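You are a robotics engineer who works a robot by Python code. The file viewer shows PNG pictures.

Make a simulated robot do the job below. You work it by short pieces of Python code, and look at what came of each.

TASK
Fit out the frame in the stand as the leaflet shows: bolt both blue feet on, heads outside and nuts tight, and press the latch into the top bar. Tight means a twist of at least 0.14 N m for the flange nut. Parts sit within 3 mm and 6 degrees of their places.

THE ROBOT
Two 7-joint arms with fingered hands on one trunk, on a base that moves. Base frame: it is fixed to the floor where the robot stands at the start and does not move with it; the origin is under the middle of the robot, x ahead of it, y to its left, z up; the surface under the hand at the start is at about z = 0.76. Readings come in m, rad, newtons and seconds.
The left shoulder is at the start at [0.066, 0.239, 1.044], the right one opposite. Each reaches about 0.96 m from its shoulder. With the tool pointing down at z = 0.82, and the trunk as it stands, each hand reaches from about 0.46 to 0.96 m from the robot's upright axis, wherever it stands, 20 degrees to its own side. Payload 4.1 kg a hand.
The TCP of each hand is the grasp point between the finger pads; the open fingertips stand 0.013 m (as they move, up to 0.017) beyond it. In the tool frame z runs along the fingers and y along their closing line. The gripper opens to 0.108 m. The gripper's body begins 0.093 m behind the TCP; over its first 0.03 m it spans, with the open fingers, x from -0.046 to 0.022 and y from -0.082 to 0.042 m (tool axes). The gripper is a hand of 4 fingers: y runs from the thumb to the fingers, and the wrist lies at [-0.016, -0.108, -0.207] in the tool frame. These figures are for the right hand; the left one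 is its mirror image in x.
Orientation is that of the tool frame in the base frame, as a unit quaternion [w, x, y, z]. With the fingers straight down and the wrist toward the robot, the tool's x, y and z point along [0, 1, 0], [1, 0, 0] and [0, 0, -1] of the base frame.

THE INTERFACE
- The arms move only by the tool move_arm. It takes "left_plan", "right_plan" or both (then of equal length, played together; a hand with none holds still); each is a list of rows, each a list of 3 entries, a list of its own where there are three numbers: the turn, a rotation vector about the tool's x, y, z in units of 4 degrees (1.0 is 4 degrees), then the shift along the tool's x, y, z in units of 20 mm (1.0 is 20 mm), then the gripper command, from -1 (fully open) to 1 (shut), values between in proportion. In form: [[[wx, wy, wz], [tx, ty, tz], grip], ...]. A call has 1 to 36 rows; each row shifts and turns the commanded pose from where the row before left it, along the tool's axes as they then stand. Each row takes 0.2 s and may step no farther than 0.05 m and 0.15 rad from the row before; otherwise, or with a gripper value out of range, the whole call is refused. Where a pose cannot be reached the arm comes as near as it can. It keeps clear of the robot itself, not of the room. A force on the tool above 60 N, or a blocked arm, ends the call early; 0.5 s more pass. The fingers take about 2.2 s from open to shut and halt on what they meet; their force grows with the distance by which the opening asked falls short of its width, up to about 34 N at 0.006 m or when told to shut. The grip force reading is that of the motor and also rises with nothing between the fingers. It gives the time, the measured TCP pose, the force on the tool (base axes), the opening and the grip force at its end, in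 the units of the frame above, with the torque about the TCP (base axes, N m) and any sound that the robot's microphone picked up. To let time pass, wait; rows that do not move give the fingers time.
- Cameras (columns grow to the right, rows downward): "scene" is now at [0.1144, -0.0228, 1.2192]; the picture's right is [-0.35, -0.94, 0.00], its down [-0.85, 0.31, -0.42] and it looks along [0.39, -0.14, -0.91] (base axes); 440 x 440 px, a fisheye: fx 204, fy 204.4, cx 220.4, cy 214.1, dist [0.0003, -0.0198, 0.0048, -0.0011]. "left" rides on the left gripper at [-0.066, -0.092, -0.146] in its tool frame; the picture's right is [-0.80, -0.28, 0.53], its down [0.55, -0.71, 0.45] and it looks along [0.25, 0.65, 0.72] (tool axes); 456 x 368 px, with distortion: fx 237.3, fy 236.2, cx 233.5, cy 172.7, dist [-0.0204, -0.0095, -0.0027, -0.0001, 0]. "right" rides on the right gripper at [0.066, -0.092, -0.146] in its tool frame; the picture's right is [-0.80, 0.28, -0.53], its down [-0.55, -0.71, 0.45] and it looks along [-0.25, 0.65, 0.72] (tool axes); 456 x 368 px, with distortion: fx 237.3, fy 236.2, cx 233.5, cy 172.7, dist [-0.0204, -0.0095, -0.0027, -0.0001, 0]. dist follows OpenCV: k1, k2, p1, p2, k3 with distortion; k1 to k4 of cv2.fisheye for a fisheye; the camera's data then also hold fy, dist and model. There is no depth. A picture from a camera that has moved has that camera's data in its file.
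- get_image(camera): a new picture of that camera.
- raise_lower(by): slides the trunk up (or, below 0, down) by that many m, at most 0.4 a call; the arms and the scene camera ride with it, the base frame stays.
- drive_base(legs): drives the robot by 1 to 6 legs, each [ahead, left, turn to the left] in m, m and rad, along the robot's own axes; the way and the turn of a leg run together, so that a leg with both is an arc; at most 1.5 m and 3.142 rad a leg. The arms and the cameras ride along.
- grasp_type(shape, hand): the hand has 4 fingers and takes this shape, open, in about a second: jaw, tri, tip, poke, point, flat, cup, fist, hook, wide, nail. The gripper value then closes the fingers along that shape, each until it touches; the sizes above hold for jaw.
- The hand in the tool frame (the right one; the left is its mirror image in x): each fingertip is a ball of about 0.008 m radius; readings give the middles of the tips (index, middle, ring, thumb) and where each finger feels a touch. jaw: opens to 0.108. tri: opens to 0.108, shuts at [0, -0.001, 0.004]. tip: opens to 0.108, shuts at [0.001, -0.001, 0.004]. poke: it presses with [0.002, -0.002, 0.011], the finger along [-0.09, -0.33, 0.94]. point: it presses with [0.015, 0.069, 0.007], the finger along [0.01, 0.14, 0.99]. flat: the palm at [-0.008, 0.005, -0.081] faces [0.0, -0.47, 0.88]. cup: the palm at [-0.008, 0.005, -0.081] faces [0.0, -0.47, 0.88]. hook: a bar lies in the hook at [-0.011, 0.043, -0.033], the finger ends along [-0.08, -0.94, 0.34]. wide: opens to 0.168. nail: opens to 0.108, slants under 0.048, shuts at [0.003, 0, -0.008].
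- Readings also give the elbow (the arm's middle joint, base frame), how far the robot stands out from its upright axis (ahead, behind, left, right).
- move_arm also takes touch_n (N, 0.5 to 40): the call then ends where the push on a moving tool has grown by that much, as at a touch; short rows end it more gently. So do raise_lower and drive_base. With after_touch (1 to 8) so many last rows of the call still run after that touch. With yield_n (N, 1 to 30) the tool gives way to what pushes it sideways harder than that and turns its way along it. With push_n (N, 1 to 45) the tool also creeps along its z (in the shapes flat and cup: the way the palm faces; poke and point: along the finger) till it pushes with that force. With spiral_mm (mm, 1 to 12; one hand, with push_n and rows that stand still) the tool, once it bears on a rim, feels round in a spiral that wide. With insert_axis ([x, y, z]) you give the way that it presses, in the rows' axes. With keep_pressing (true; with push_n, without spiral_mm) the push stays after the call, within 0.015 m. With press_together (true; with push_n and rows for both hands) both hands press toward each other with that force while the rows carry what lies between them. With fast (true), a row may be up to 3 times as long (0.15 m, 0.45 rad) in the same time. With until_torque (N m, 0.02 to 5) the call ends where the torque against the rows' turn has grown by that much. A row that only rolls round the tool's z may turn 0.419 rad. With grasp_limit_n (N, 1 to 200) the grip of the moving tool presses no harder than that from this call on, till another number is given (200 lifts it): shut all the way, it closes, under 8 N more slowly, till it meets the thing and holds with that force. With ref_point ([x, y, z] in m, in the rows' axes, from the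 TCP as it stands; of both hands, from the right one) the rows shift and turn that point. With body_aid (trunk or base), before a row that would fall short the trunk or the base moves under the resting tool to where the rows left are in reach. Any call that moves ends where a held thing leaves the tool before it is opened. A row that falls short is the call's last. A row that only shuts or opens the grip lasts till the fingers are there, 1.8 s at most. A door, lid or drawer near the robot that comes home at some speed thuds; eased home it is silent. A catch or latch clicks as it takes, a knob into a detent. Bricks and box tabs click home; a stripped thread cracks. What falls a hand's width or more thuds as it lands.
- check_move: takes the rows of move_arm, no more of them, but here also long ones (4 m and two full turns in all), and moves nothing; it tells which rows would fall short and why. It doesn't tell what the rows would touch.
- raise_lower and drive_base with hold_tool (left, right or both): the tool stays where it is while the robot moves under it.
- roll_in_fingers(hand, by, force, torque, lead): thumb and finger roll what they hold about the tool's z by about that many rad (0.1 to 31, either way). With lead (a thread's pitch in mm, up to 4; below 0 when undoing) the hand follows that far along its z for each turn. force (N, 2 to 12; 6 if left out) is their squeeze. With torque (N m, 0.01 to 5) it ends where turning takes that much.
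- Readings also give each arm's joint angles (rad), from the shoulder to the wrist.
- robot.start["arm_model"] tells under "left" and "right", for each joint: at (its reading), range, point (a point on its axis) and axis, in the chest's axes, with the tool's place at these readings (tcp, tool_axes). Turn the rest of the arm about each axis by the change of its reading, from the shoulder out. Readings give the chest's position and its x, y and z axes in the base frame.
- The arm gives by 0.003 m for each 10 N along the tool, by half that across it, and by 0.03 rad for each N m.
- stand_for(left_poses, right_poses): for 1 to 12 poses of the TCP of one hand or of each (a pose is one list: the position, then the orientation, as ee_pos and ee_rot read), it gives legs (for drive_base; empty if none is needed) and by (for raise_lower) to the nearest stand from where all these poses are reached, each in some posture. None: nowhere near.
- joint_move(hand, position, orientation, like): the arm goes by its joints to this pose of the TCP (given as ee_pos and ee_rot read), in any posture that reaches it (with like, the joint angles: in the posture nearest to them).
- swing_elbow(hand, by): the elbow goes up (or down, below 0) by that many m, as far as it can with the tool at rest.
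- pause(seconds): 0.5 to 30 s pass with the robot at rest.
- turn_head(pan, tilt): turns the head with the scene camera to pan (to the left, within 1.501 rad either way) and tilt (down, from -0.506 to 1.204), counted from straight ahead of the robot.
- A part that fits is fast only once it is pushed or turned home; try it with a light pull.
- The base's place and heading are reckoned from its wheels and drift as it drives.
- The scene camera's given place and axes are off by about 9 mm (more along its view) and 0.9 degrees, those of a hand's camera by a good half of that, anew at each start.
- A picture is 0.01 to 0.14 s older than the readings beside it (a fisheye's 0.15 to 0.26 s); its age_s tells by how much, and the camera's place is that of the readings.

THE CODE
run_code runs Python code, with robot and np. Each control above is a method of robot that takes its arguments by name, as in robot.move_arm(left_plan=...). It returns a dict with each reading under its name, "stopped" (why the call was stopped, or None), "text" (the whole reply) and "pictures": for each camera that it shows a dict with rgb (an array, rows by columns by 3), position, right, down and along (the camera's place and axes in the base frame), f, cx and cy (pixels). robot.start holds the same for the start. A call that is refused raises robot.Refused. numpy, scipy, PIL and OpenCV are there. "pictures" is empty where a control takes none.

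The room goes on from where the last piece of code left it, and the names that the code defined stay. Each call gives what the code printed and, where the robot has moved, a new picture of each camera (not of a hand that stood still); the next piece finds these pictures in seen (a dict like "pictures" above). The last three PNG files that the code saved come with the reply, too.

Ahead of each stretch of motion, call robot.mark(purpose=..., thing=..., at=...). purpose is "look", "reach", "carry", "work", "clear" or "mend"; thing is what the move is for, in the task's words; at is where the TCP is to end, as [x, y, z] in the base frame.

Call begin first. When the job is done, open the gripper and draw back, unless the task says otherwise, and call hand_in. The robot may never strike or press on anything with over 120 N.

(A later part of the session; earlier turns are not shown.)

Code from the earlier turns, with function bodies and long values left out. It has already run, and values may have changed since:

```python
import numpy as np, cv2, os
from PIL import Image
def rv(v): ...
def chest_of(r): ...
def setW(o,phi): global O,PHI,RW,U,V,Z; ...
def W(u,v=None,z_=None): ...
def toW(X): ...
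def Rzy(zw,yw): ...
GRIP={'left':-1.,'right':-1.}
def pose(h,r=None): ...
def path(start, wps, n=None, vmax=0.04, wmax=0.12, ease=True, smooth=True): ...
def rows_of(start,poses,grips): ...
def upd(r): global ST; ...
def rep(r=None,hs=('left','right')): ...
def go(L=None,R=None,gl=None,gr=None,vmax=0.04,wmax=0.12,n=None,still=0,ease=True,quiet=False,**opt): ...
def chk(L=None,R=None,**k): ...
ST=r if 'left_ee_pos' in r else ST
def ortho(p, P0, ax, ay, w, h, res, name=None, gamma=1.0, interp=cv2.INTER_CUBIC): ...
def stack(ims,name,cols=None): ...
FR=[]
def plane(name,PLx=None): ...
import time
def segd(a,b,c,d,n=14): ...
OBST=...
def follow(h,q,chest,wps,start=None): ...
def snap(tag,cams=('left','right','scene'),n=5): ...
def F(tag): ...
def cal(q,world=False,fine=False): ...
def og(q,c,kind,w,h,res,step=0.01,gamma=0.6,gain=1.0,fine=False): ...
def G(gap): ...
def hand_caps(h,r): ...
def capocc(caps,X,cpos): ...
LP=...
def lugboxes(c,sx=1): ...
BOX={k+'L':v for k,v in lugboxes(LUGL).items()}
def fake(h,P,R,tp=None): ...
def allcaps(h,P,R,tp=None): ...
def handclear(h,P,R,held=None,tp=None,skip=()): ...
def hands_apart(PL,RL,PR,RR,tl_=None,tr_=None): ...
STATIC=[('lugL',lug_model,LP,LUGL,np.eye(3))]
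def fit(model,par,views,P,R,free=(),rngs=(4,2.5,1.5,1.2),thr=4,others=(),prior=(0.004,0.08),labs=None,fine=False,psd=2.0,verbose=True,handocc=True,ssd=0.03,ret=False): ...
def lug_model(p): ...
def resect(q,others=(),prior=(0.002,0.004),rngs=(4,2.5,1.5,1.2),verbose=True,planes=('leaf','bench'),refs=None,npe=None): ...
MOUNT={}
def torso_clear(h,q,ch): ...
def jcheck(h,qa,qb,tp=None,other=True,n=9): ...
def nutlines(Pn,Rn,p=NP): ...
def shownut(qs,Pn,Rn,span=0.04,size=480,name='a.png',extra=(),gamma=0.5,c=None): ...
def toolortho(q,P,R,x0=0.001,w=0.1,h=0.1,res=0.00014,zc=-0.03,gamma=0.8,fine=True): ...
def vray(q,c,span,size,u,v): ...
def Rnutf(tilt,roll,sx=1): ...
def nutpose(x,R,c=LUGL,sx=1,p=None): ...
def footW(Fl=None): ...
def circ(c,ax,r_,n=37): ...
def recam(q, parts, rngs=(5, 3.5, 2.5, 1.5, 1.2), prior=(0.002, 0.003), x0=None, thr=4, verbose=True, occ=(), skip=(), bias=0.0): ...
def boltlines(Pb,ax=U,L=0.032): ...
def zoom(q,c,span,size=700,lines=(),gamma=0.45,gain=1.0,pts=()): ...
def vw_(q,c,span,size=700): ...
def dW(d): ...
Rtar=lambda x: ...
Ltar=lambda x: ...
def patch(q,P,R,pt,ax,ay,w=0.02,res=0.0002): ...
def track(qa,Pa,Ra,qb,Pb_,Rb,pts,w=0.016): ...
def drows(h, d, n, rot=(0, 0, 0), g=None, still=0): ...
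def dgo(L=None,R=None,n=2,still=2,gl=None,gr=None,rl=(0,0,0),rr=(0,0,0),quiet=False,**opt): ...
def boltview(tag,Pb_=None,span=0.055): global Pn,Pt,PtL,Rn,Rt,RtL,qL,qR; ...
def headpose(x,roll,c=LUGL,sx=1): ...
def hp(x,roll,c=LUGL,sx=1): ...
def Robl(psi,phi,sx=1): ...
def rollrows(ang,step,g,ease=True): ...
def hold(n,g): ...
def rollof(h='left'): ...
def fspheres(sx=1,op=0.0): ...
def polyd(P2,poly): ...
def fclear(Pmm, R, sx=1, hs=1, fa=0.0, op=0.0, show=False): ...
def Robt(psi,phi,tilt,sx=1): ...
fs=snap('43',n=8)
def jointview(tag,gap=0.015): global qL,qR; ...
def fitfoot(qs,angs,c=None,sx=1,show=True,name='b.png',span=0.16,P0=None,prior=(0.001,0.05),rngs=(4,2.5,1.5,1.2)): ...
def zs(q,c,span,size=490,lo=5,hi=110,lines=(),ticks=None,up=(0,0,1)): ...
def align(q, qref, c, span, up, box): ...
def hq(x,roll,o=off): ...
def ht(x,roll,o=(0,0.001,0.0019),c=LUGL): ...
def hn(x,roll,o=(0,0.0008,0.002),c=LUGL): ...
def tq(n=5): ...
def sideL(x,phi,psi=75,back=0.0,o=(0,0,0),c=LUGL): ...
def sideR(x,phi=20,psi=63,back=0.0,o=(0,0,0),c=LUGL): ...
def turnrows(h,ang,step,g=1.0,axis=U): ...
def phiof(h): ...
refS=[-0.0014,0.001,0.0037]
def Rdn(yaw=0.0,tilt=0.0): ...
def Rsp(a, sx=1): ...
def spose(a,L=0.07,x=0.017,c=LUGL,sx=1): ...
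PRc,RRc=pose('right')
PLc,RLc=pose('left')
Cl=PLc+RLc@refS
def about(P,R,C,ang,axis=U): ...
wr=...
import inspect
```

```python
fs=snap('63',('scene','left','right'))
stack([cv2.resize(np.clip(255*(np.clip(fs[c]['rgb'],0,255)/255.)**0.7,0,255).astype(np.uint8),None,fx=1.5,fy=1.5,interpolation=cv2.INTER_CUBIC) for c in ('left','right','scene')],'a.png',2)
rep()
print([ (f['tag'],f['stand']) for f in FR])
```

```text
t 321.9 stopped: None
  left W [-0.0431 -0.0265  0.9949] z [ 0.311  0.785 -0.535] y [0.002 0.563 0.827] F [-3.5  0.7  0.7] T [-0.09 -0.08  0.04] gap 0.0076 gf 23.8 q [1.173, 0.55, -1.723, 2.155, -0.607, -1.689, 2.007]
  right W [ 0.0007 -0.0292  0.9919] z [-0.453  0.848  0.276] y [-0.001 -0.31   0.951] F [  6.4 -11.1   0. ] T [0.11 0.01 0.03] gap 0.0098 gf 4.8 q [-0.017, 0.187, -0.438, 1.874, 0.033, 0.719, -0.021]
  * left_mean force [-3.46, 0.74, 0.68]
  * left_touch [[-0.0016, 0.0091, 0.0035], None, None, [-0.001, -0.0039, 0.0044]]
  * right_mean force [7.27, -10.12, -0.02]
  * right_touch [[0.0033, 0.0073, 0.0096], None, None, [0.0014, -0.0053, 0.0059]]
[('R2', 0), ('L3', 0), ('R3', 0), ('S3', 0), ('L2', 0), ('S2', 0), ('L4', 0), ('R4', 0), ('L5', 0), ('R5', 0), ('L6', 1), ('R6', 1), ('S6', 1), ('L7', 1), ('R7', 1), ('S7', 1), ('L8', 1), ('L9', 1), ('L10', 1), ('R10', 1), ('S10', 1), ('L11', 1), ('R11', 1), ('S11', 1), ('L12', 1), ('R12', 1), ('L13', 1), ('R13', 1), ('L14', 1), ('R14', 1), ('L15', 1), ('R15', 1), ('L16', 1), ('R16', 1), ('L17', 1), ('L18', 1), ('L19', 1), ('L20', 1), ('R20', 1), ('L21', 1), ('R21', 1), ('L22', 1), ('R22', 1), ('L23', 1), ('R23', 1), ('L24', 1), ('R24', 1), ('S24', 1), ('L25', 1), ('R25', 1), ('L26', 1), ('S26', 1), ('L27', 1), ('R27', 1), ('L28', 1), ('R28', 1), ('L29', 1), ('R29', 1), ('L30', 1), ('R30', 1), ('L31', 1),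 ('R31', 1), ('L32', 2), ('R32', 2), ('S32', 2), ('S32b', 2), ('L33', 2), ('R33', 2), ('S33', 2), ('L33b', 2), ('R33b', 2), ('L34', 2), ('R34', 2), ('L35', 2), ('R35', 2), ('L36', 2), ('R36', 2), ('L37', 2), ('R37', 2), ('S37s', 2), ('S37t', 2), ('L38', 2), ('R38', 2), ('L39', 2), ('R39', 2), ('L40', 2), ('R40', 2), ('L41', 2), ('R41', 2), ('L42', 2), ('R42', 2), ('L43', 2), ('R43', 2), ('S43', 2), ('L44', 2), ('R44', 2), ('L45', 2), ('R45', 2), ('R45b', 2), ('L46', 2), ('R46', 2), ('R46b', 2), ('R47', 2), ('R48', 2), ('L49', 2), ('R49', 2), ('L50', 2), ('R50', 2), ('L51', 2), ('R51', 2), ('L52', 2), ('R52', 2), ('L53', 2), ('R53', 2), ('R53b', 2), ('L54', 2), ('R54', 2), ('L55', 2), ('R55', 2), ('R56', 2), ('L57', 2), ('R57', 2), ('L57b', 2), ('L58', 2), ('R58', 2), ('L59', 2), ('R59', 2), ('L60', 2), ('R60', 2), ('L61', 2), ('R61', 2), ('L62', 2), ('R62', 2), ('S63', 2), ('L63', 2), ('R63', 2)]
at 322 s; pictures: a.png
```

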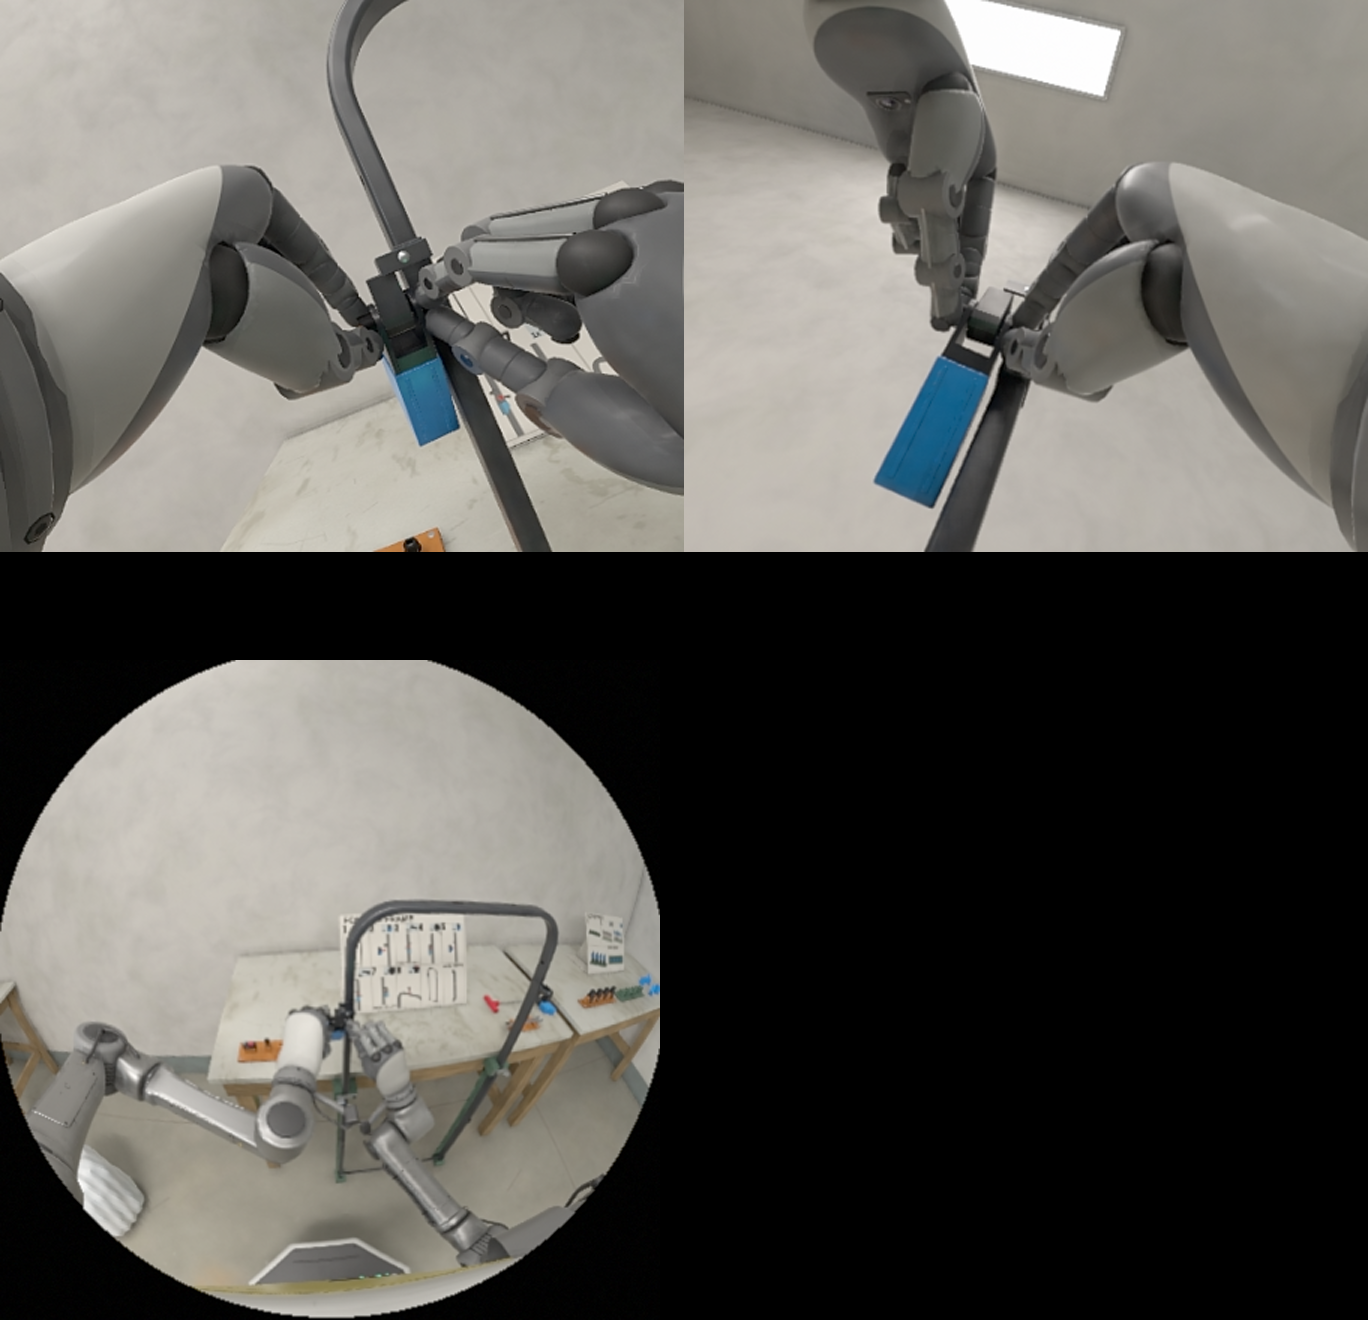

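```python
P0,ax,ay,w_,h_=plane('leaf')
ortho(cal(F('R3')),P0,ax,ay,0.46,0.33,0.00032,'a.png',gamma=0.9,interp=cv2.INTER_LANCZOS4)
ims=[og(F(t),[0.66,0.16,0.772],'top',0.36,0.26,0.0005,step=0.02) for t in ('R3','R4','R2','L3')]
stack(ims,'b.png',2)
for t in ('R2','R3','R4','R5','L3','L2','S3','S2'): print(t,toW(cal(F(t))['position']).round(3),(RW.T@cal(F(t))['along']).round(2))
```

```text
R2 [ 0.291 -0.319  1.203] [ 0.22  0.66 -0.72]
R3 [ 0.172 -0.064  1.068] [ 0.4   0.87 -0.28]
R4 [ 0.195 -0.178  1.049] [-0.36  0.88 -0.3 ]
R5 [ 0.096 -0.431  0.893] [-0.53  0.85 -0.06]
L3 [-0.212 -0.177  1.107] [ 0.34  0.85 -0.4 ]
L2 [-0.574 -0.486  1.117] [-0.28  0.63 -0.72]
S3 [-0.129 -0.647  1.28 ] [ 0.05  0.91 -0.41]
S2 [-0.13  -0.651  1.279] [ 0.05  0.91 -0.4 ]
at 322 s; pictures: a.png, b.png
```

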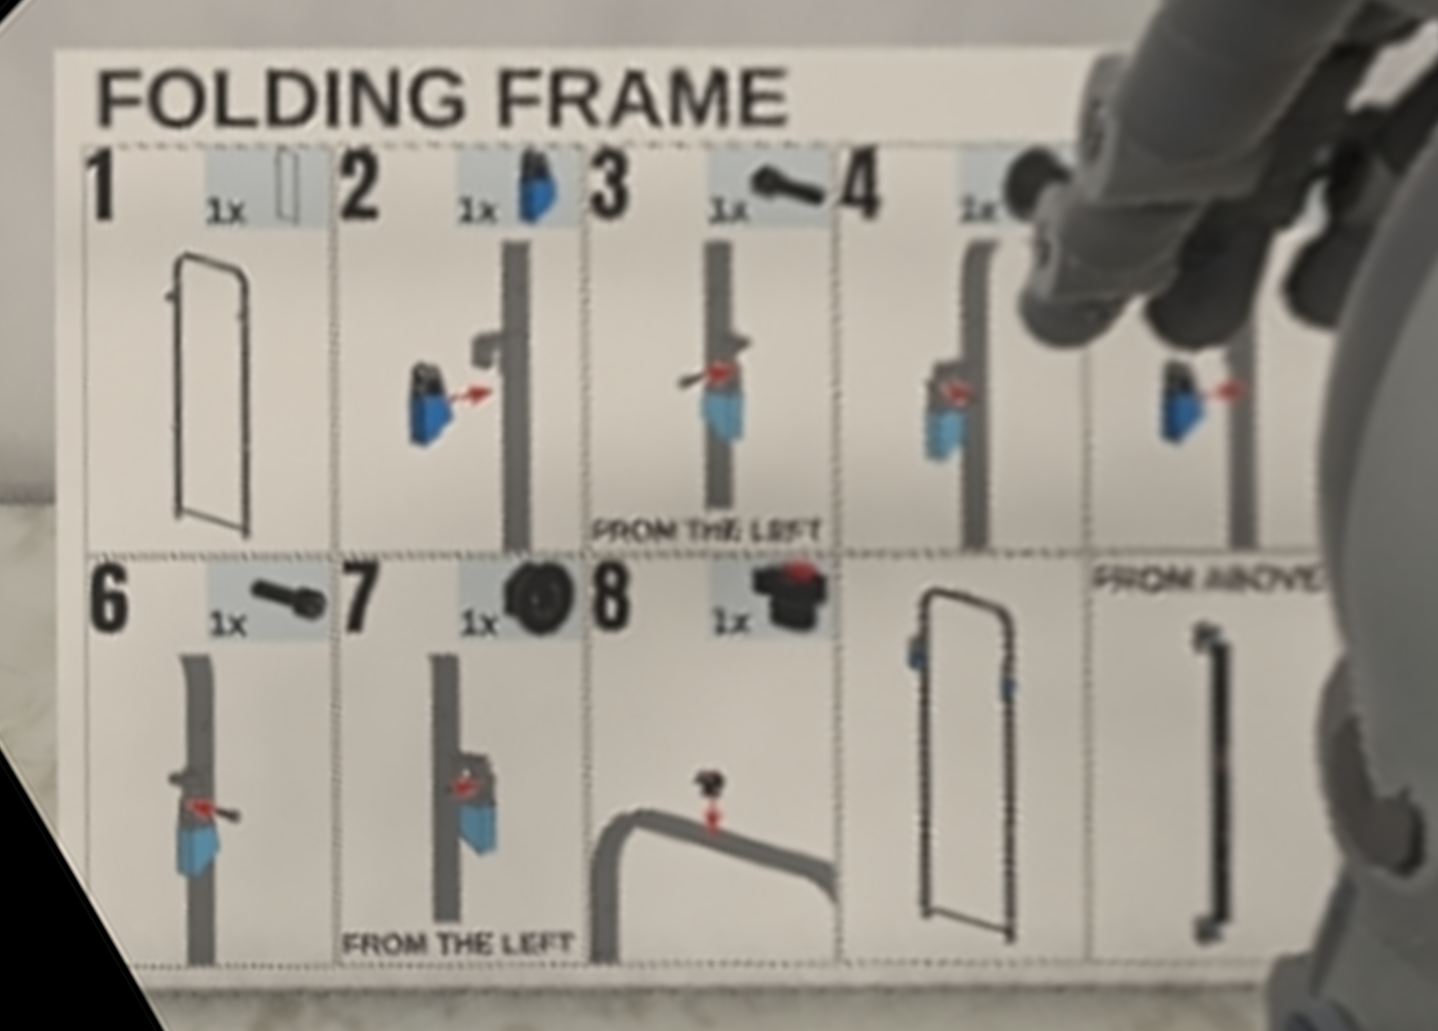

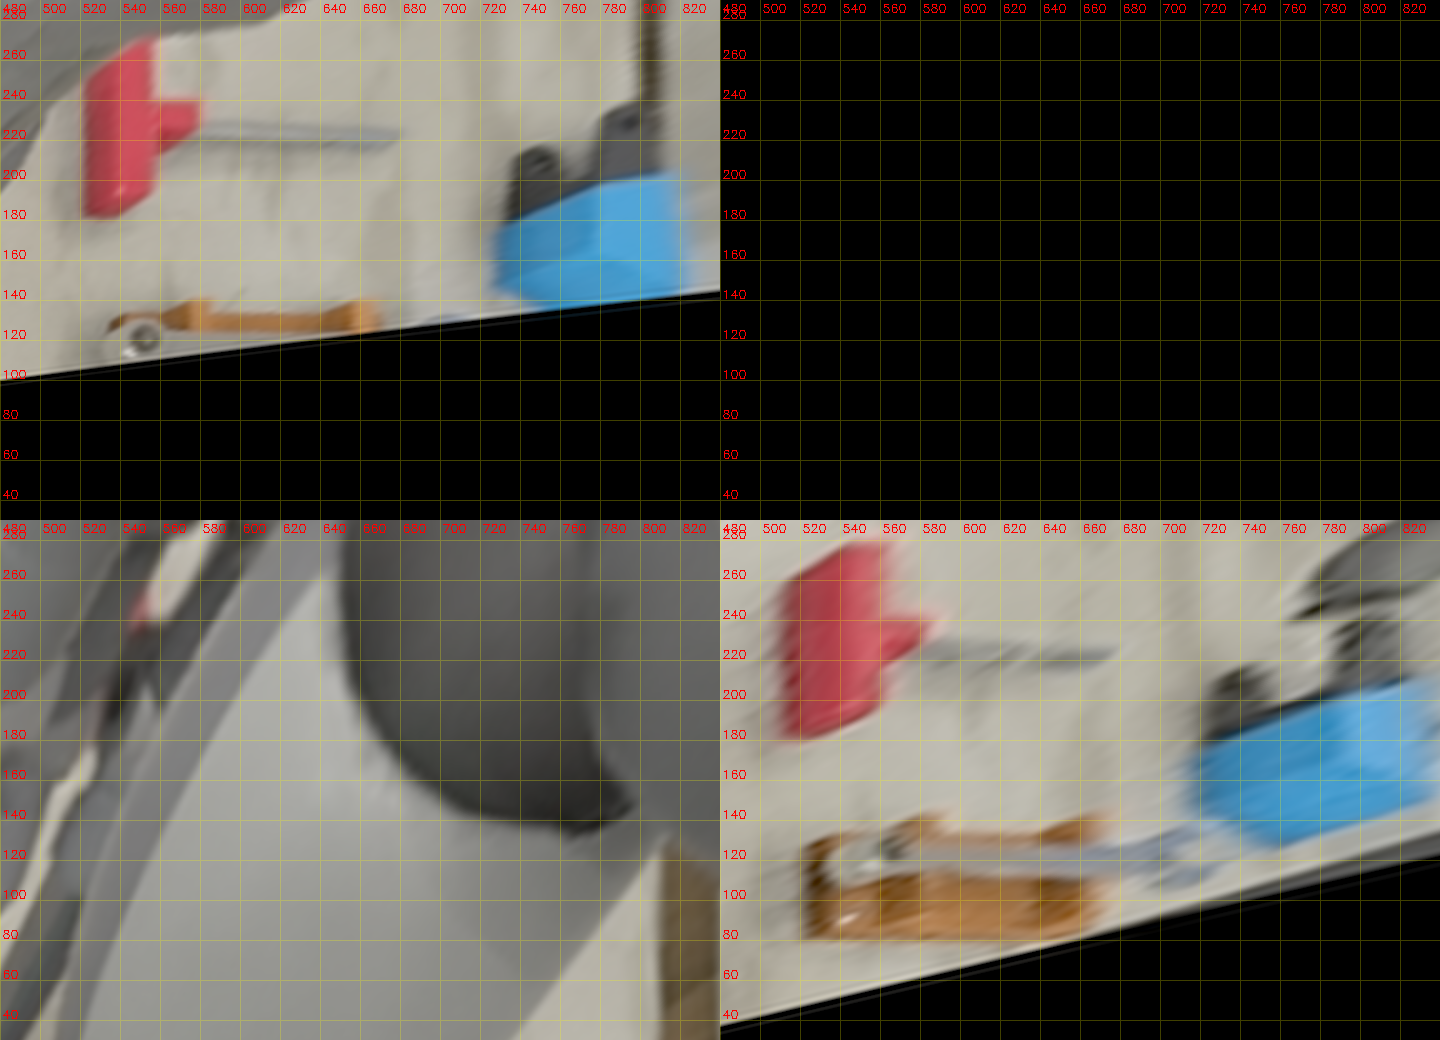

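```python
LUGR=np.array([0.472,-0.0226,0.9949])
for k,b in lugboxes(LUGR,-1).items(): BOX[k+'R']=b
PLs,RLs=pose('left'); Cp=PLs+RLs@refS
g=G(0.0145)
P,R=pose('right')
w0=[(P-0.004*R[:,2],R),(P-0.016*R[:,2],R)]
ps=w0+path(w0[-1],wr[1:5],19,ease=True)
rr=rows_of((P,R),ps,[g]*len(ps))
print(max(np.linalg.norm(r_[1])*0.02 for r_ in rr),max(np.linalg.norm(r_[0])*np.radians(4) for r_ in rr))
wts=np.array([0,0,0,.5,1,1,1,1,1,1,1,.5]+[0]*(len(ps)-12)); an=-np.radians(35)*np.cumsum(wts)/wts.sum()
pl=[about(PLs,RLs,Cp,a) for a in an]
rl=rows_of((PLs,RLs),pl,[1.0]*len(pl))
for i in range(0,len(ps),2): print(i,hands_apart(*pl[i],*ps[i],tl_=ST['left_fingertips'],tr_=ST['right_fingertips']),handclear('right',*ps[i],tp=ST['right_fingertips']))
print(robot.check_move(left_plan=rl,right_plan=rr)['text'][:400])
```

```text
0.03548784806352075 0.10646354419056223
0 (0.0162, 'th1-th1') (-0.004, 'th1-footL')
2 (0.0365, 'th1-th1') (0.0128, 'th1-footL')
4 (0.0828, 'th0-f1') (0.0626, 'th1-footL')
6 (0.1164, 'cam-f0') (0.1117, 'th1-footL')
8 (0.1541, 'cam-f0') (0.16, 'f1-footL')
10 (0.2255, 'cam-f0') (0.2217, 'f3-tubeR')
12 (0.292, 'cam-f0') (0.1783, 'f3-tubeR')
14 (0.3408, 'cam-cam') (0.1347, 'f0-tubeR')
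16 (0.387, 'cam-cam') (0.0883, 'f0-tubeR')
18 (0.4365, 'cam-cam') (0.0597, 'f0-lugR')
20 (0.4694, 'cam-cam') (0.0661, 'f0-lugR')
every row is in reach
left fingertips at the last pose, as now bent (base frame): [[0.359, 0.801, 0.998], [0.334, 0.761, 1.049], [0.315, 0.755, 1.05], [0.361, 0.781, 0.992]]
right fingertips at the last pose, as now bent (base frame): [[0.93, 0.812, 0.904], [0.947, 0.771, 0.945], [0.966, 0.767, 0.95], [0.933, 0.798, 0.894]]
at 322 s; pictures: scene
```

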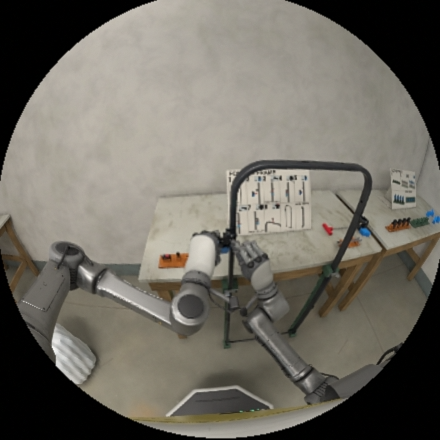

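```python
def boxlines(b):
    lo,hi=b; c=[W([x,y,z]) for x in (lo[0],hi[0]) for y in (lo[1],hi[1]) for z in (lo[2],hi[2])]
    return [np.linspace(c[i],c[j],12) for i in range(8) for j in range(i) if bin(i^j).count('1')==1]
ln=sum([boxlines(BOX[k]) for k in ('lugR','tubeR','sleeveR','postR')],[])
ims=[]
for t in ('S63','S3','R2','L3'):
    ims.append(zoom(F(t),W(0.47,0,0.93),0.5,lines=ln,gamma=0.7))
stack(ims,'a.png',2)
```

```text
at 322 s; pictures: a.png
```

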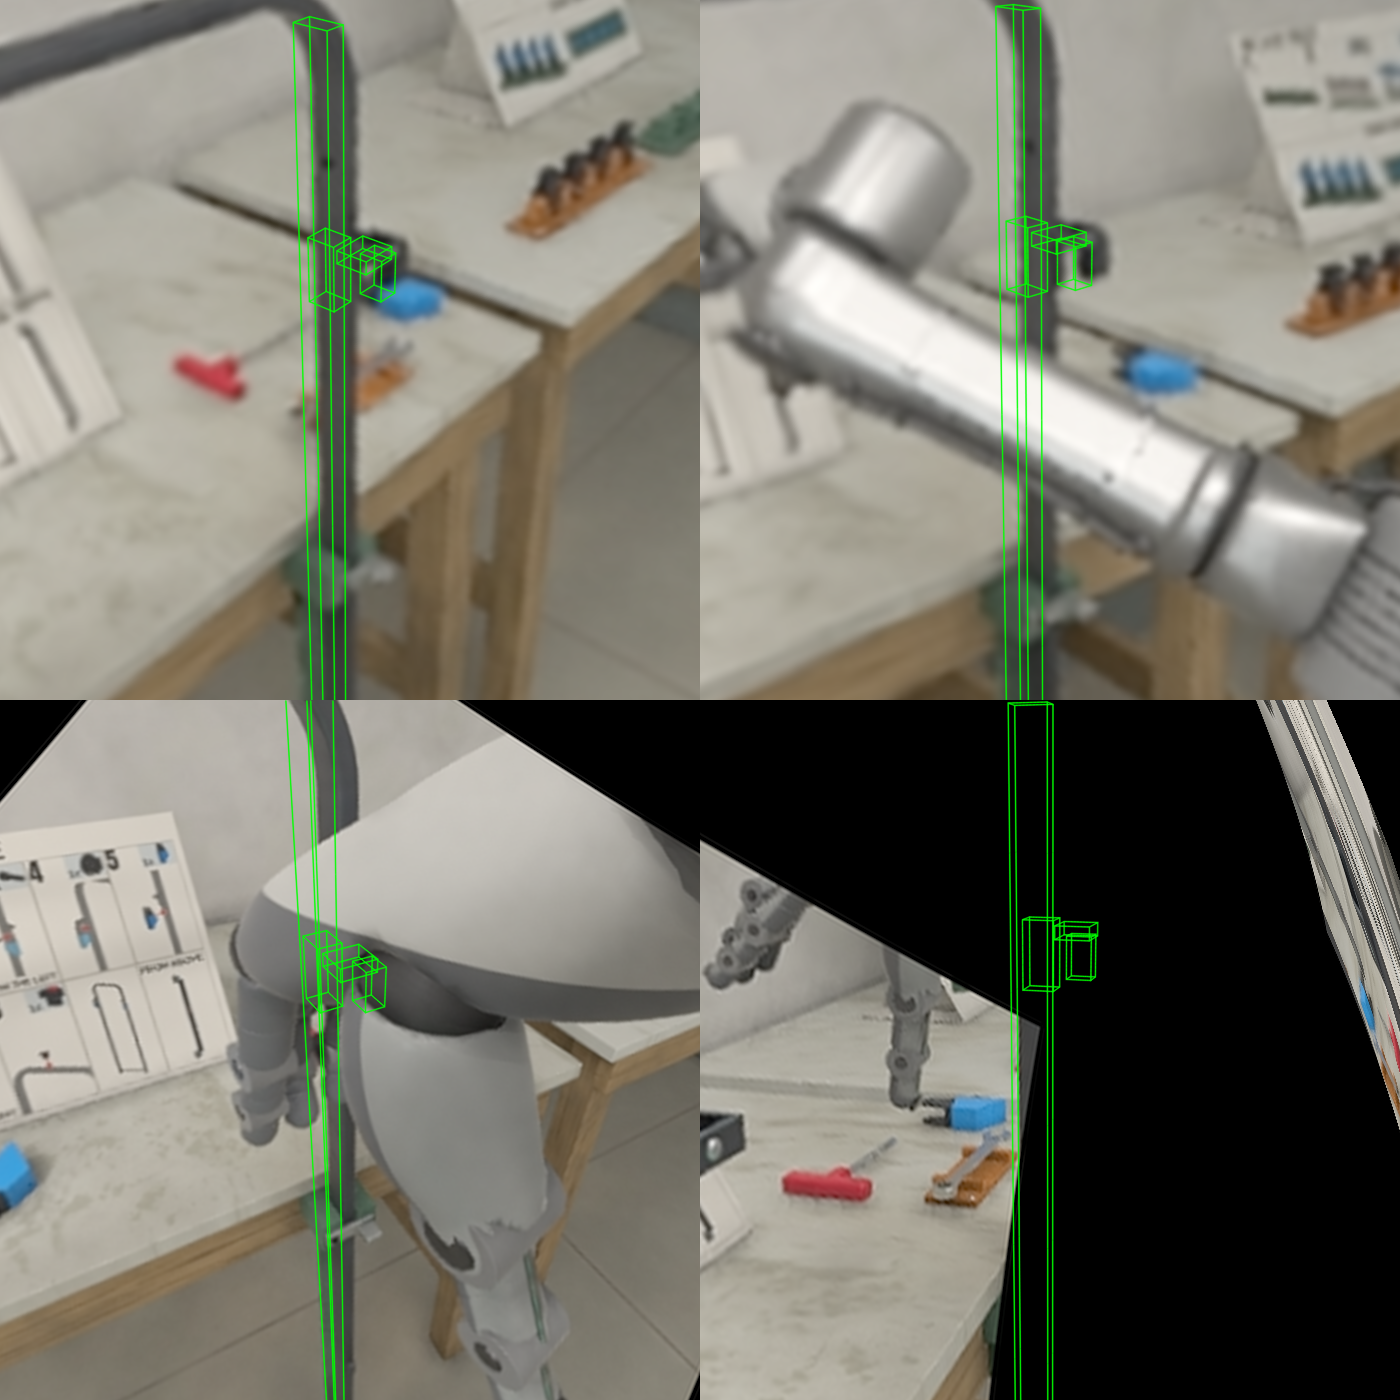

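```python
LUGR=np.array([0.485,-0.0226,0.9949])
for k,b in lugboxes(LUGR,-1).items(): BOX[k+'R']=b
w_=[wr[1],wr[2],wr[3],(W(0.56,-0.10,0.90),wr[4][1])]
ps=w0+path(w0[-1],w_,19,ease=True); rr=rows_of((P,R),ps,[g]*len(ps))
robot.mark(purpose='reach',thing='spanner',at=w_[-1][0].tolist())
r=upd(robot.move_arm(left_plan=rl,right_plan=rr)); GRIP['right']=g; rep()
fs=snap('64',('scene','left','right'))
def raw(fs,name='a.png',f=1.5,gam=0.7): stack([cv2.resize(np.clip(255*(np.clip(q['rgb'],0,255)/255.)**gam,0,255).astype(np.uint8),None,fx=f,fy=f,interpolation=cv2.INTER_CUBIC) for q in fs],name,2)
raw([fs['right']],f=3)
```

```text
t 326.6 stopped: None
  left W [-0.0437 -0.0252  0.999 ] z [ 0.308  0.34  -0.889] y [-0.     0.934  0.357] F [-2.4  2.8 -0.1] T [0.   0.01 0.01] gap 0.0076 gf 24.1 q [1.236, 0.614, -1.389, 2.313, 0.216, -1.611, 1.946]
  right W [ 0.5602 -0.0988  0.9017] z [-0.001  0.572 -0.82 ] y [-0.     0.82   0.572] F [-0.4 -0.   0.8] T [0.   0.03 0.02] gap 0.0182 gf 0.1 q [-0.674, 1.213, 0.279, 1.887, 0.648, -0.044, 0.586]
  * left_touch [[-0.0007, 0.0071, 0.0033], None, None, [-0.0005, -0.0044, 0.0035]]
  * left joints allow a turn about the tool's z of [4.712, -0.873]
  * right joints allow a turn about the tool's z of [4.712, -5.061]
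at 327 s; pictures: scene, right, left
```

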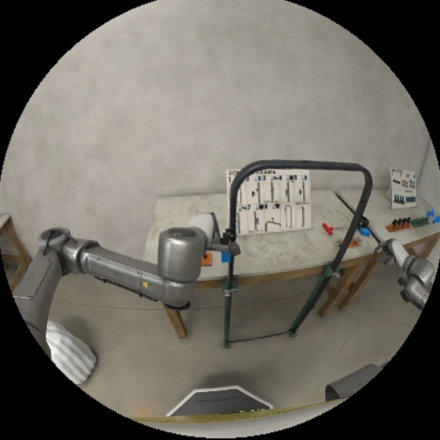

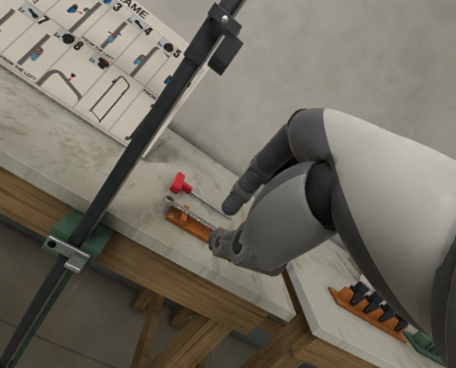

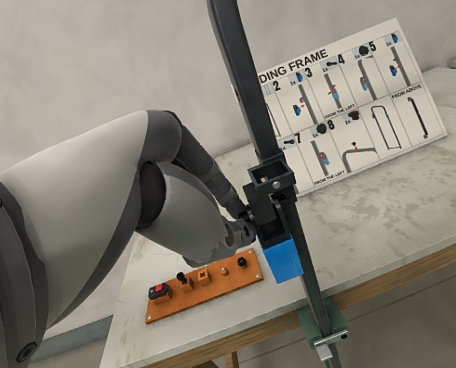

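```python
r=upd(robot.grasp_type(shape='tri',hand='right')); GRIP['right']=-1.
fs=snap('65',('right','left'),n=8)
resect(fs['right']); resect(fs['left'])
raw([fs['right']],f=3)
Image.fromarray(og(fs['right'],[0.64,0.15,0.776],'top',0.3,0.22,0.00025,step=0.02,fine=True)).save('b.png')
```

```text
R65 pts 248 edges 0 rms 0.12 None TCP err W mm [ 1.8 -2.   0.6] rot mrad [-1.3  0.8 -0.2]
L65 pts 346 edges 240 rms 0.12 0.29 TCP err W mm [ 1.1  0.1 -0.3] rot mrad [-0.1  3.5  2.6]
at 327 s; pictures: scene, right, b.png
```

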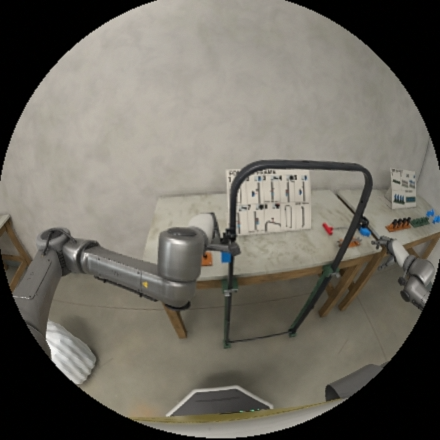

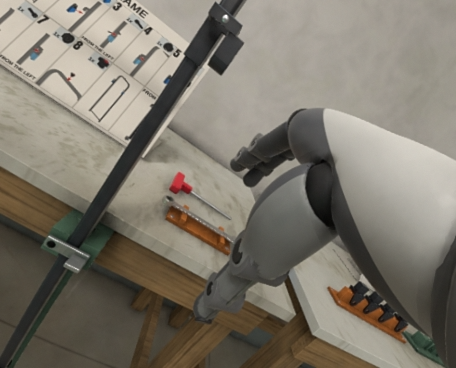

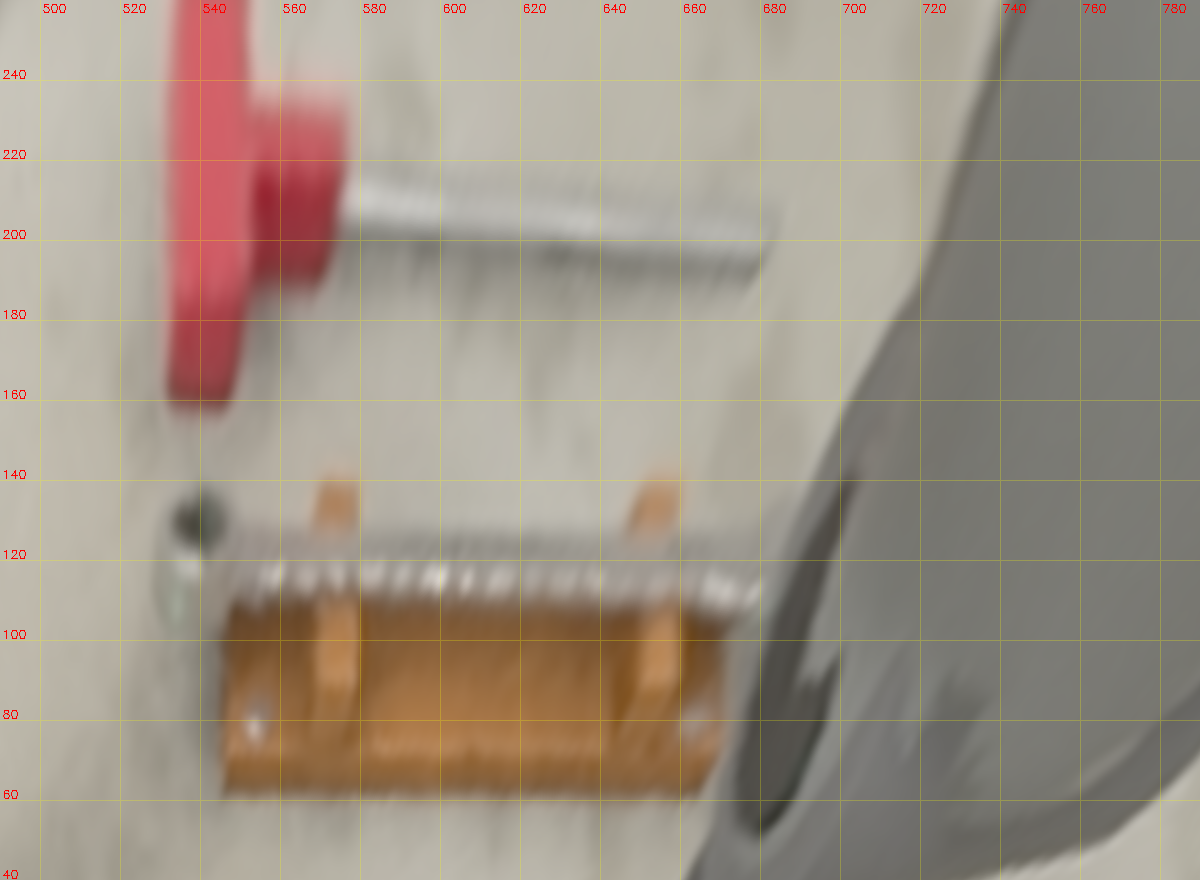

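```python
print(STATIC)
LPR=dict(LP,sx=-1.)
q=F('R65')
ln=sum([boxlines(BOX[k]) for k in ('lugR','tubeR','sleeveR','postR')],[])
stack([zoom(q,W(LUGR+[0,0,0.01]),0.1,lines=ln,gamma=0.5),zoom(q,W(0.61,0.115,0.776),0.2,gamma=0.8)],'a.png')
```

```text
[('lugL', <function lug_model at 0x7fde77c95580>, {'t': 7.864832317780298, 'r': 9.151716643830014, 'top': 22.41675202352198, 'rh': 3.967291161521734, 'b0': 1.072477910659677, 'b1': 28.92231785582048, 'bf': -12.288829284109662, 'bz': 32.08246070130929, 's0': 14.197101832287519, 's1': 32.4248477349096, 'sf': 12.60278622286975, 'sb': 35.0, 'sz0': -13.88197819464148, 'sz1': 36.11802019125713, 'p0': 15.64115348051249, 'p1': 30.951671324573624, 'pf': 17.31873963523481, 'pb': 44.282789247493405, 'sx': 1.0}, array([-0.0218, -0.0226,  0.9949]), array([[1., 0., 0.],
       [0., 1., 0.],
       [0., 0., 1.]])), ('tray', <function tray_model at 0x7fde77cc0ae0>, {'a': 109.91912164706305, 'b': 35.90724461529296, 'h': 6.7437468839163435}, array([-0.1679,  0.1272,  0.7663]), array([[ 1.    ,  0.0043,  0.0017],
       [-0.0043,  1.    , -0.0018],
       [-0.0017,  0.0018,  1.    ]]))]
at 327 s; pictures: a.png
```

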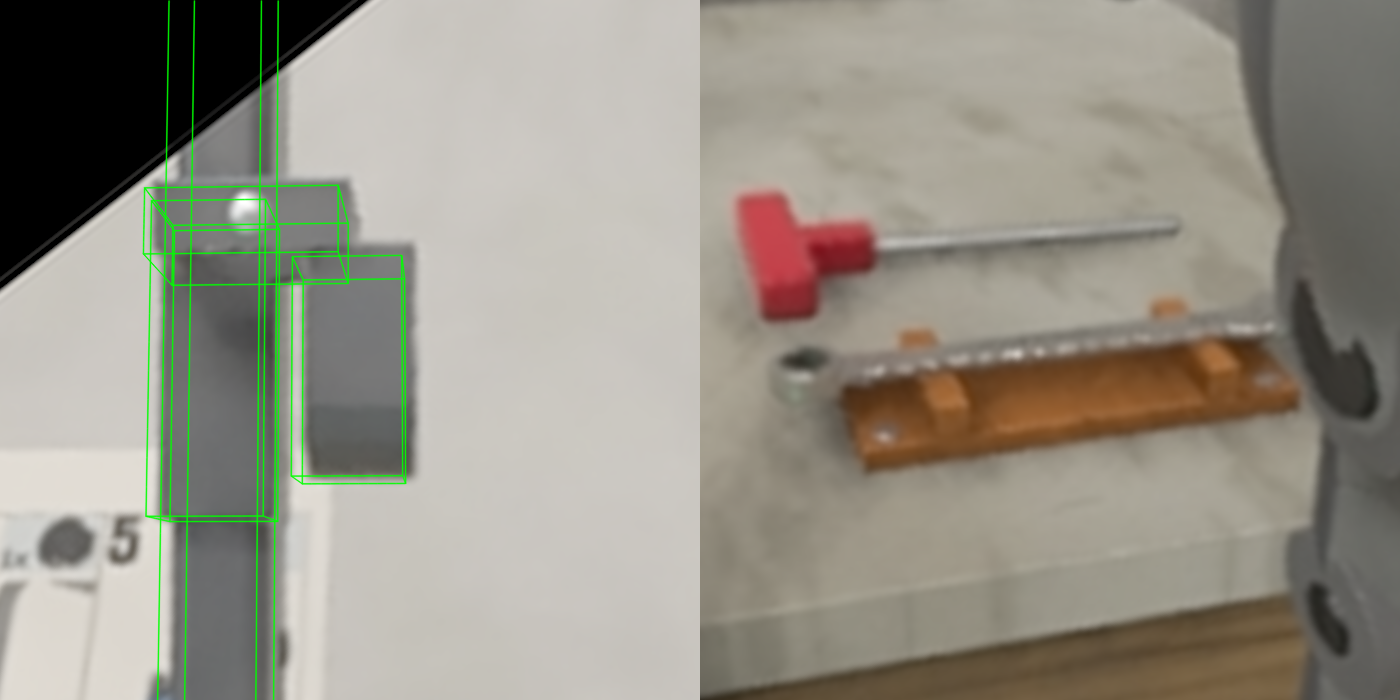

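```python
Pq,Rq,_,_=fit(lug_model,LPR,[(F('R65'),None)],W(LUGR+[0.0017,0,0.0005]),RW,fine=True,prior=(0.002,0.002),ssd=0.004)
print(toW(Pq))
LUGR=np.array([toW(Pq)[0],-0.0226,0.9949])
for k,b in lugboxes(LUGR,-1).items(): BOX[k+'R']=b
BOX['clampR']=(np.array([0.42,-0.05,0.7]),np.array([0.51,0.04,0.77]))
BOX['sstand']=(np.array([0.545,0.08,0.75]),np.array([0.675,0.135,0.767]))
print(OBST)
ch=chest_of(ST); q0=np.array(ST['right_joint angles'])
for tilt in (0,3,8,12):
    wps=[(W(0.622,0.02,0.875),Rdn(0,15)),(W(0.618,0.09,0.84),Rdn(0,tilt)),(W(0.615,0.112,0.785),Rdn(0,tilt))]
    print(tilt,[handclear('right',*w_,tp=ST['right_fingertips'],skip=('bench','sstand')) for w_ in wps])
    for x in follow('right',q0,ch,wps): print('   ',x)
```

```text
n [151] rms px 0.2 moved mm [ 0.2 -0.6 -0.3] deg [-0.  -0.1 -0.2] sd [0.23 0.94 0.16] [0.11 0.06 0.08] scale [0.001] {}
[ 0.4869 -0.0232  0.9951]
{'postL': ([0.001, 0.01, 0.1], [0.001, 0.01, 1.16], 0.014), 'postR': ([0.45, 0.01, 0.1], [0.45, 0.01, 1.16], 0.015), 'top': ([0.03, 0.01, 1.21], [0.42, 0.01, 1.21], 0.015), 'lugL': ([-0.02, -0.02, 0.92], [-0.01, -0.02, 1.02], 0.02), 'lugR': ([0.47, -0.02, 0.92], [0.46, -0.02, 1.02], 0.02), 'clampL': ([-0.03, -0.02, 0.75], [0.03, -0.02, 0.75], 0.03), 'clampR': ([0.42, -0.02, 0.75], [0.48, -0.02, 0.75], 0.03)}
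0 [(0.0728, 'cam-lugR'), (0.0293, 'cam-lugR'), (0.0445, 'cam-lugR')]
    (array([ 0.91,  1.68, -1.7 ,  1.4 ,  0.81,  0.21,  1.02]), np.float64(0.0), (np.float64(0.077), 'wr-lugR'), (array([ 0.52, -0.41,  1.22]), array([ 0.64, -0.14,  1.05])))
    (array([ 1.31,  1.28, -2.49,  0.83,  0.52,  0.54,  1.73]), np.float64(0.0), (np.float64(0.081), 'wr-lugR'), (array([ 0.46, -0.27,  1.19]), array([ 0.63, -0.02,  1.05])))
    (array([ 1.1 ,  1.1 , -2.49,  0.51,  0.66,  0.65,  1.77]), np.float64(0.0), (np.float64(0.05), 'fore-lugR'), (array([ 0.43, -0.25,  1.11]), array([0.63, 0.  , 0.99])))
3 [(0.0728, 'cam-lugR'), (0.0293, 'cam-lugR'), (0.0458, 'cam-lugR')]
    (array([ 0.91,  1.68, -1.7 ,  1.4 ,  0.81,  0.21,  1.02]), np.float64(0.0), (np.float64(0.077), 'wr-lugR'), (array([ 0.52, -0.41,  1.22]), array([ 0.64, -0.14,  1.05])))
    (array([ 1.28,  1.32, -2.38,  0.9 ,  0.54,  0.48,  1.65]), np.float64(0.0), (np.float64(0.081), 'wr-lugR'), (array([ 0.47, -0.28,  1.2 ]), array([ 0.63, -0.03,  1.04])))
    (array([ 1.11,  1.15, -2.37,  0.63,  0.66,  0.56,  1.65]), np.float64(0.0), (np.float64(0.059), 'fore-lugR'), (array([ 0.44, -0.25,  1.13]), array([ 0.63, -0.01,  0.99])))
8 [(0.0728, 'cam-lugR'), (0.0294, 'cam-lugR'), (0.0501, 'cam-postR')]
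    (array([ 0.91,  1.68, -1.7 ,  1.4 ,  0.81,  0.21,  1.02]), np.float64(0.0), (np.float64(0.077), 'wr-lugR'), (array([ 0.52, -0.41,  1.22]), array([ 0.64, -0.14,  1.05])))
    (array([ 1.2 ,  1.39, -2.2 ,  0.99,  0.61,  0.39,  1.47]), np.float64(0.0), (np.float64(0.08), 'wr-lugR'), (array([ 0.48, -0.3 ,  1.19]), array([ 0.63, -0.05,  1.03])))
    (array([ 1.06,  1.22, -2.17,  0.76,  0.71,  0.46,  1.45]), np.float64(0.0), (np.float64(0.072), 'fore-lugR'), (array([ 0.46, -0.27,  1.13]), array([ 0.63, -0.02,  0.97])))
12 [(0.0728, 'cam-lugR'), (0.0317, 'cam-lugR'), (0.0517, 'cam-postR')]
    (array([ 0.91,  1.68, -1.7 ,  1.4 ,  0.81,  0.21,  1.02]), np.float64(0.0), (np.float64(0.077), 'wr-lugR'), (array([ 0.52, -0.41,  1.22]), array([ 0.64, -0.14,  1.05])))
    (array([ 1.1 ,  1.43, -2.02,  1.06,  0.7 ,  0.32,  1.3 ]), np.float64(0.0), (np.float64(0.079), 'wr-lugR'), (array([ 0.49, -0.32,  1.18]), array([ 0.63, -0.06,  1.02])))
    (array([ 1.  ,  1.26, -2.  ,  0.84,  0.78,  0.39,  1.28]), np.float64(0.0), (np.float64(0.071), 'wr-bench'), (array([ 0.47, -0.29,  1.13]), array([ 0.63, -0.04,  0.96])))
at 327 s; pictures: none, as the robot has not moved
```

```python
OBST['postR']=([0.4636,0.01,0.1],[0.4636,0.01,1.16],0.015); OBST['lugR']=([0.487,-0.02,0.92],[0.477,-0.02,1.02],0.02); OBST['clampR']=([0.43,-0.02,0.75],[0.50,-0.02,0.75],0.03); OBST['top']=([0.03,0.01,1.21],[0.435,0.01,1.21],0.015)
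def campos(h,P,R): return P+R@MOUNT[h][0]
def tritips(gap,h='right'):
    f=gap/0.108; t=np.array([[0.009,0.008,0.004],[-0.01,0.008,0.004],ST['right_fingertips'][2],[0.001,-0.009,0.003]])*(1-f)+f*np.array([[0.009,0.061,0.004],[-0.01,0.062,0.004],ST['right_fingertips'][2],[-0.007,-0.061,0.002]]); return t
print(ST['right_fingertips'])
us=np.arange(0.52,0.74,0.005); X=np.array([W(u,0.112,0.779) for u in us])
for p_,tl in (((0.56,-0.1,0.9),35),((0.62,-0.04,0.88),25),((0.63,0.0,0.87),20),((0.63,0.03,0.86),15),((0.63,0.06,0.85),8),((0.62,0.1,0.83),0),((0.617,0.112,0.80),0)):
    P_,R_=W(p_),Rdn(0,tl)
    o=[]
    for gap in (0.108,0.04):
        oc=capocc(hand_caps('right',fake('right',P_,R_,tritips(gap))),X,campos('right',P_,R_)); o.append(''.join('#' if x else '.' for x in oc))
    print(p_,tl,*o,round(np.linalg.norm(campos('right',P_,R_)-W(0.69,0.112,0.779)),3))
```

```text
[[0.0085, 0.0613, 0.0041], [-0.0099, 0.0559, 0.0042], [-0.0271, -0.0069, -0.0604], [-0.007, -0.0604, 0.0025]]
(0.56, -0.1, 0.9) 35 ...................................######### ...........................################# 0.463
(0.62, -0.04, 0.88) 25 ..........................................## ....................................######## 0.383
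(0.63, 0.0, 0.87) 20 ........................................#### ...................................######### 0.344
(0.63, 0.03, 0.86) 15 ......................................###### ................................############ 0.317
(0.63, 0.06, 0.85) 8 ...................................######### ..............................############## 0.292
(0.62, 0.1, 0.83) 0 .............................############### ........................#################### 0.264
(0.617, 0.112, 0.8) 0 .........................################### ......................###################... 0.238
at 327 s; pictures: none, as the robot has not moved
```

```python
w_=[(W(0.615,-0.035,0.88),Rdn(0,25)),(W(0.632,0.025,0.858),Rdn(0,15))]
chk(R=w_)
robot.mark(purpose='reach',thing='spanner',at=w_[-1][0].tolist())
go(R=w_,vmax=0.035,wmax=0.1); 
fs=snap('66',('right',),n=8); resect(fs['right'])
Image.fromarray(og(fs['right'],[0.63,0.12,0.779],'top',0.24,0.12,0.00017,step=0.01,fine=True,gamma=0.8)).save('b.png')
rep()
```

```text
6 rows: every row is in reach
t 330.2 stopped: None
  right W [0.6295 0.0235 0.8584] z [-0.003  0.255 -0.967] y [0.004 0.967 0.255] F [-0.1 -0.1  0.1] T [0.03 0.02 0.  ] gap 0.1044 gf 0.1 q [0.688, 1.634, -1.464, 1.292, 0.539, 0.25, 1.25]
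  * left_touch [[-0.0007, 0.0072, 0.0033], None, None, [-0.001, -0.0041, 0.0025]]
  * right joints allow a turn about the tool's z of [2.967, -0.698]
R66 pts 8 edges 0 rms 0.25 None TCP err W mm [2.5 0.5 0. ] rot mrad [-1.5 -2.1  0.9]
t 330.2 stopped: None
  left W [-0.0436 -0.0252  0.9991] z [ 0.308  0.34  -0.889] y [-0.     0.934  0.357] F [-3.2  1.9 -0.2] T [0.01 0.02 0.03] gap 0.0081 gf 23.8 q [1.237, 0.614, -1.388, 2.316, 0.216, -1.614, 1.946]
  right W [0.6295 0.0235 0.8584] z [-0.003  0.255 -0.967] y [0.004 0.967 0.255] F [-0.1 -0.1  0.1] T [0.03 0.02 0.  ] gap 0.1044 gf 0.1 q [0.688, 1.634, -1.464, 1.292, 0.539, 0.25, 1.25]
  * left_touch [[-0.0007, 0.0072, 0.0033], None, None, [-0.001, -0.0041, 0.0025]]
  * right joints allow a turn about the tool's z of [2.967, -0.698]
at 330 s; pictures: scene, right, b.png
```

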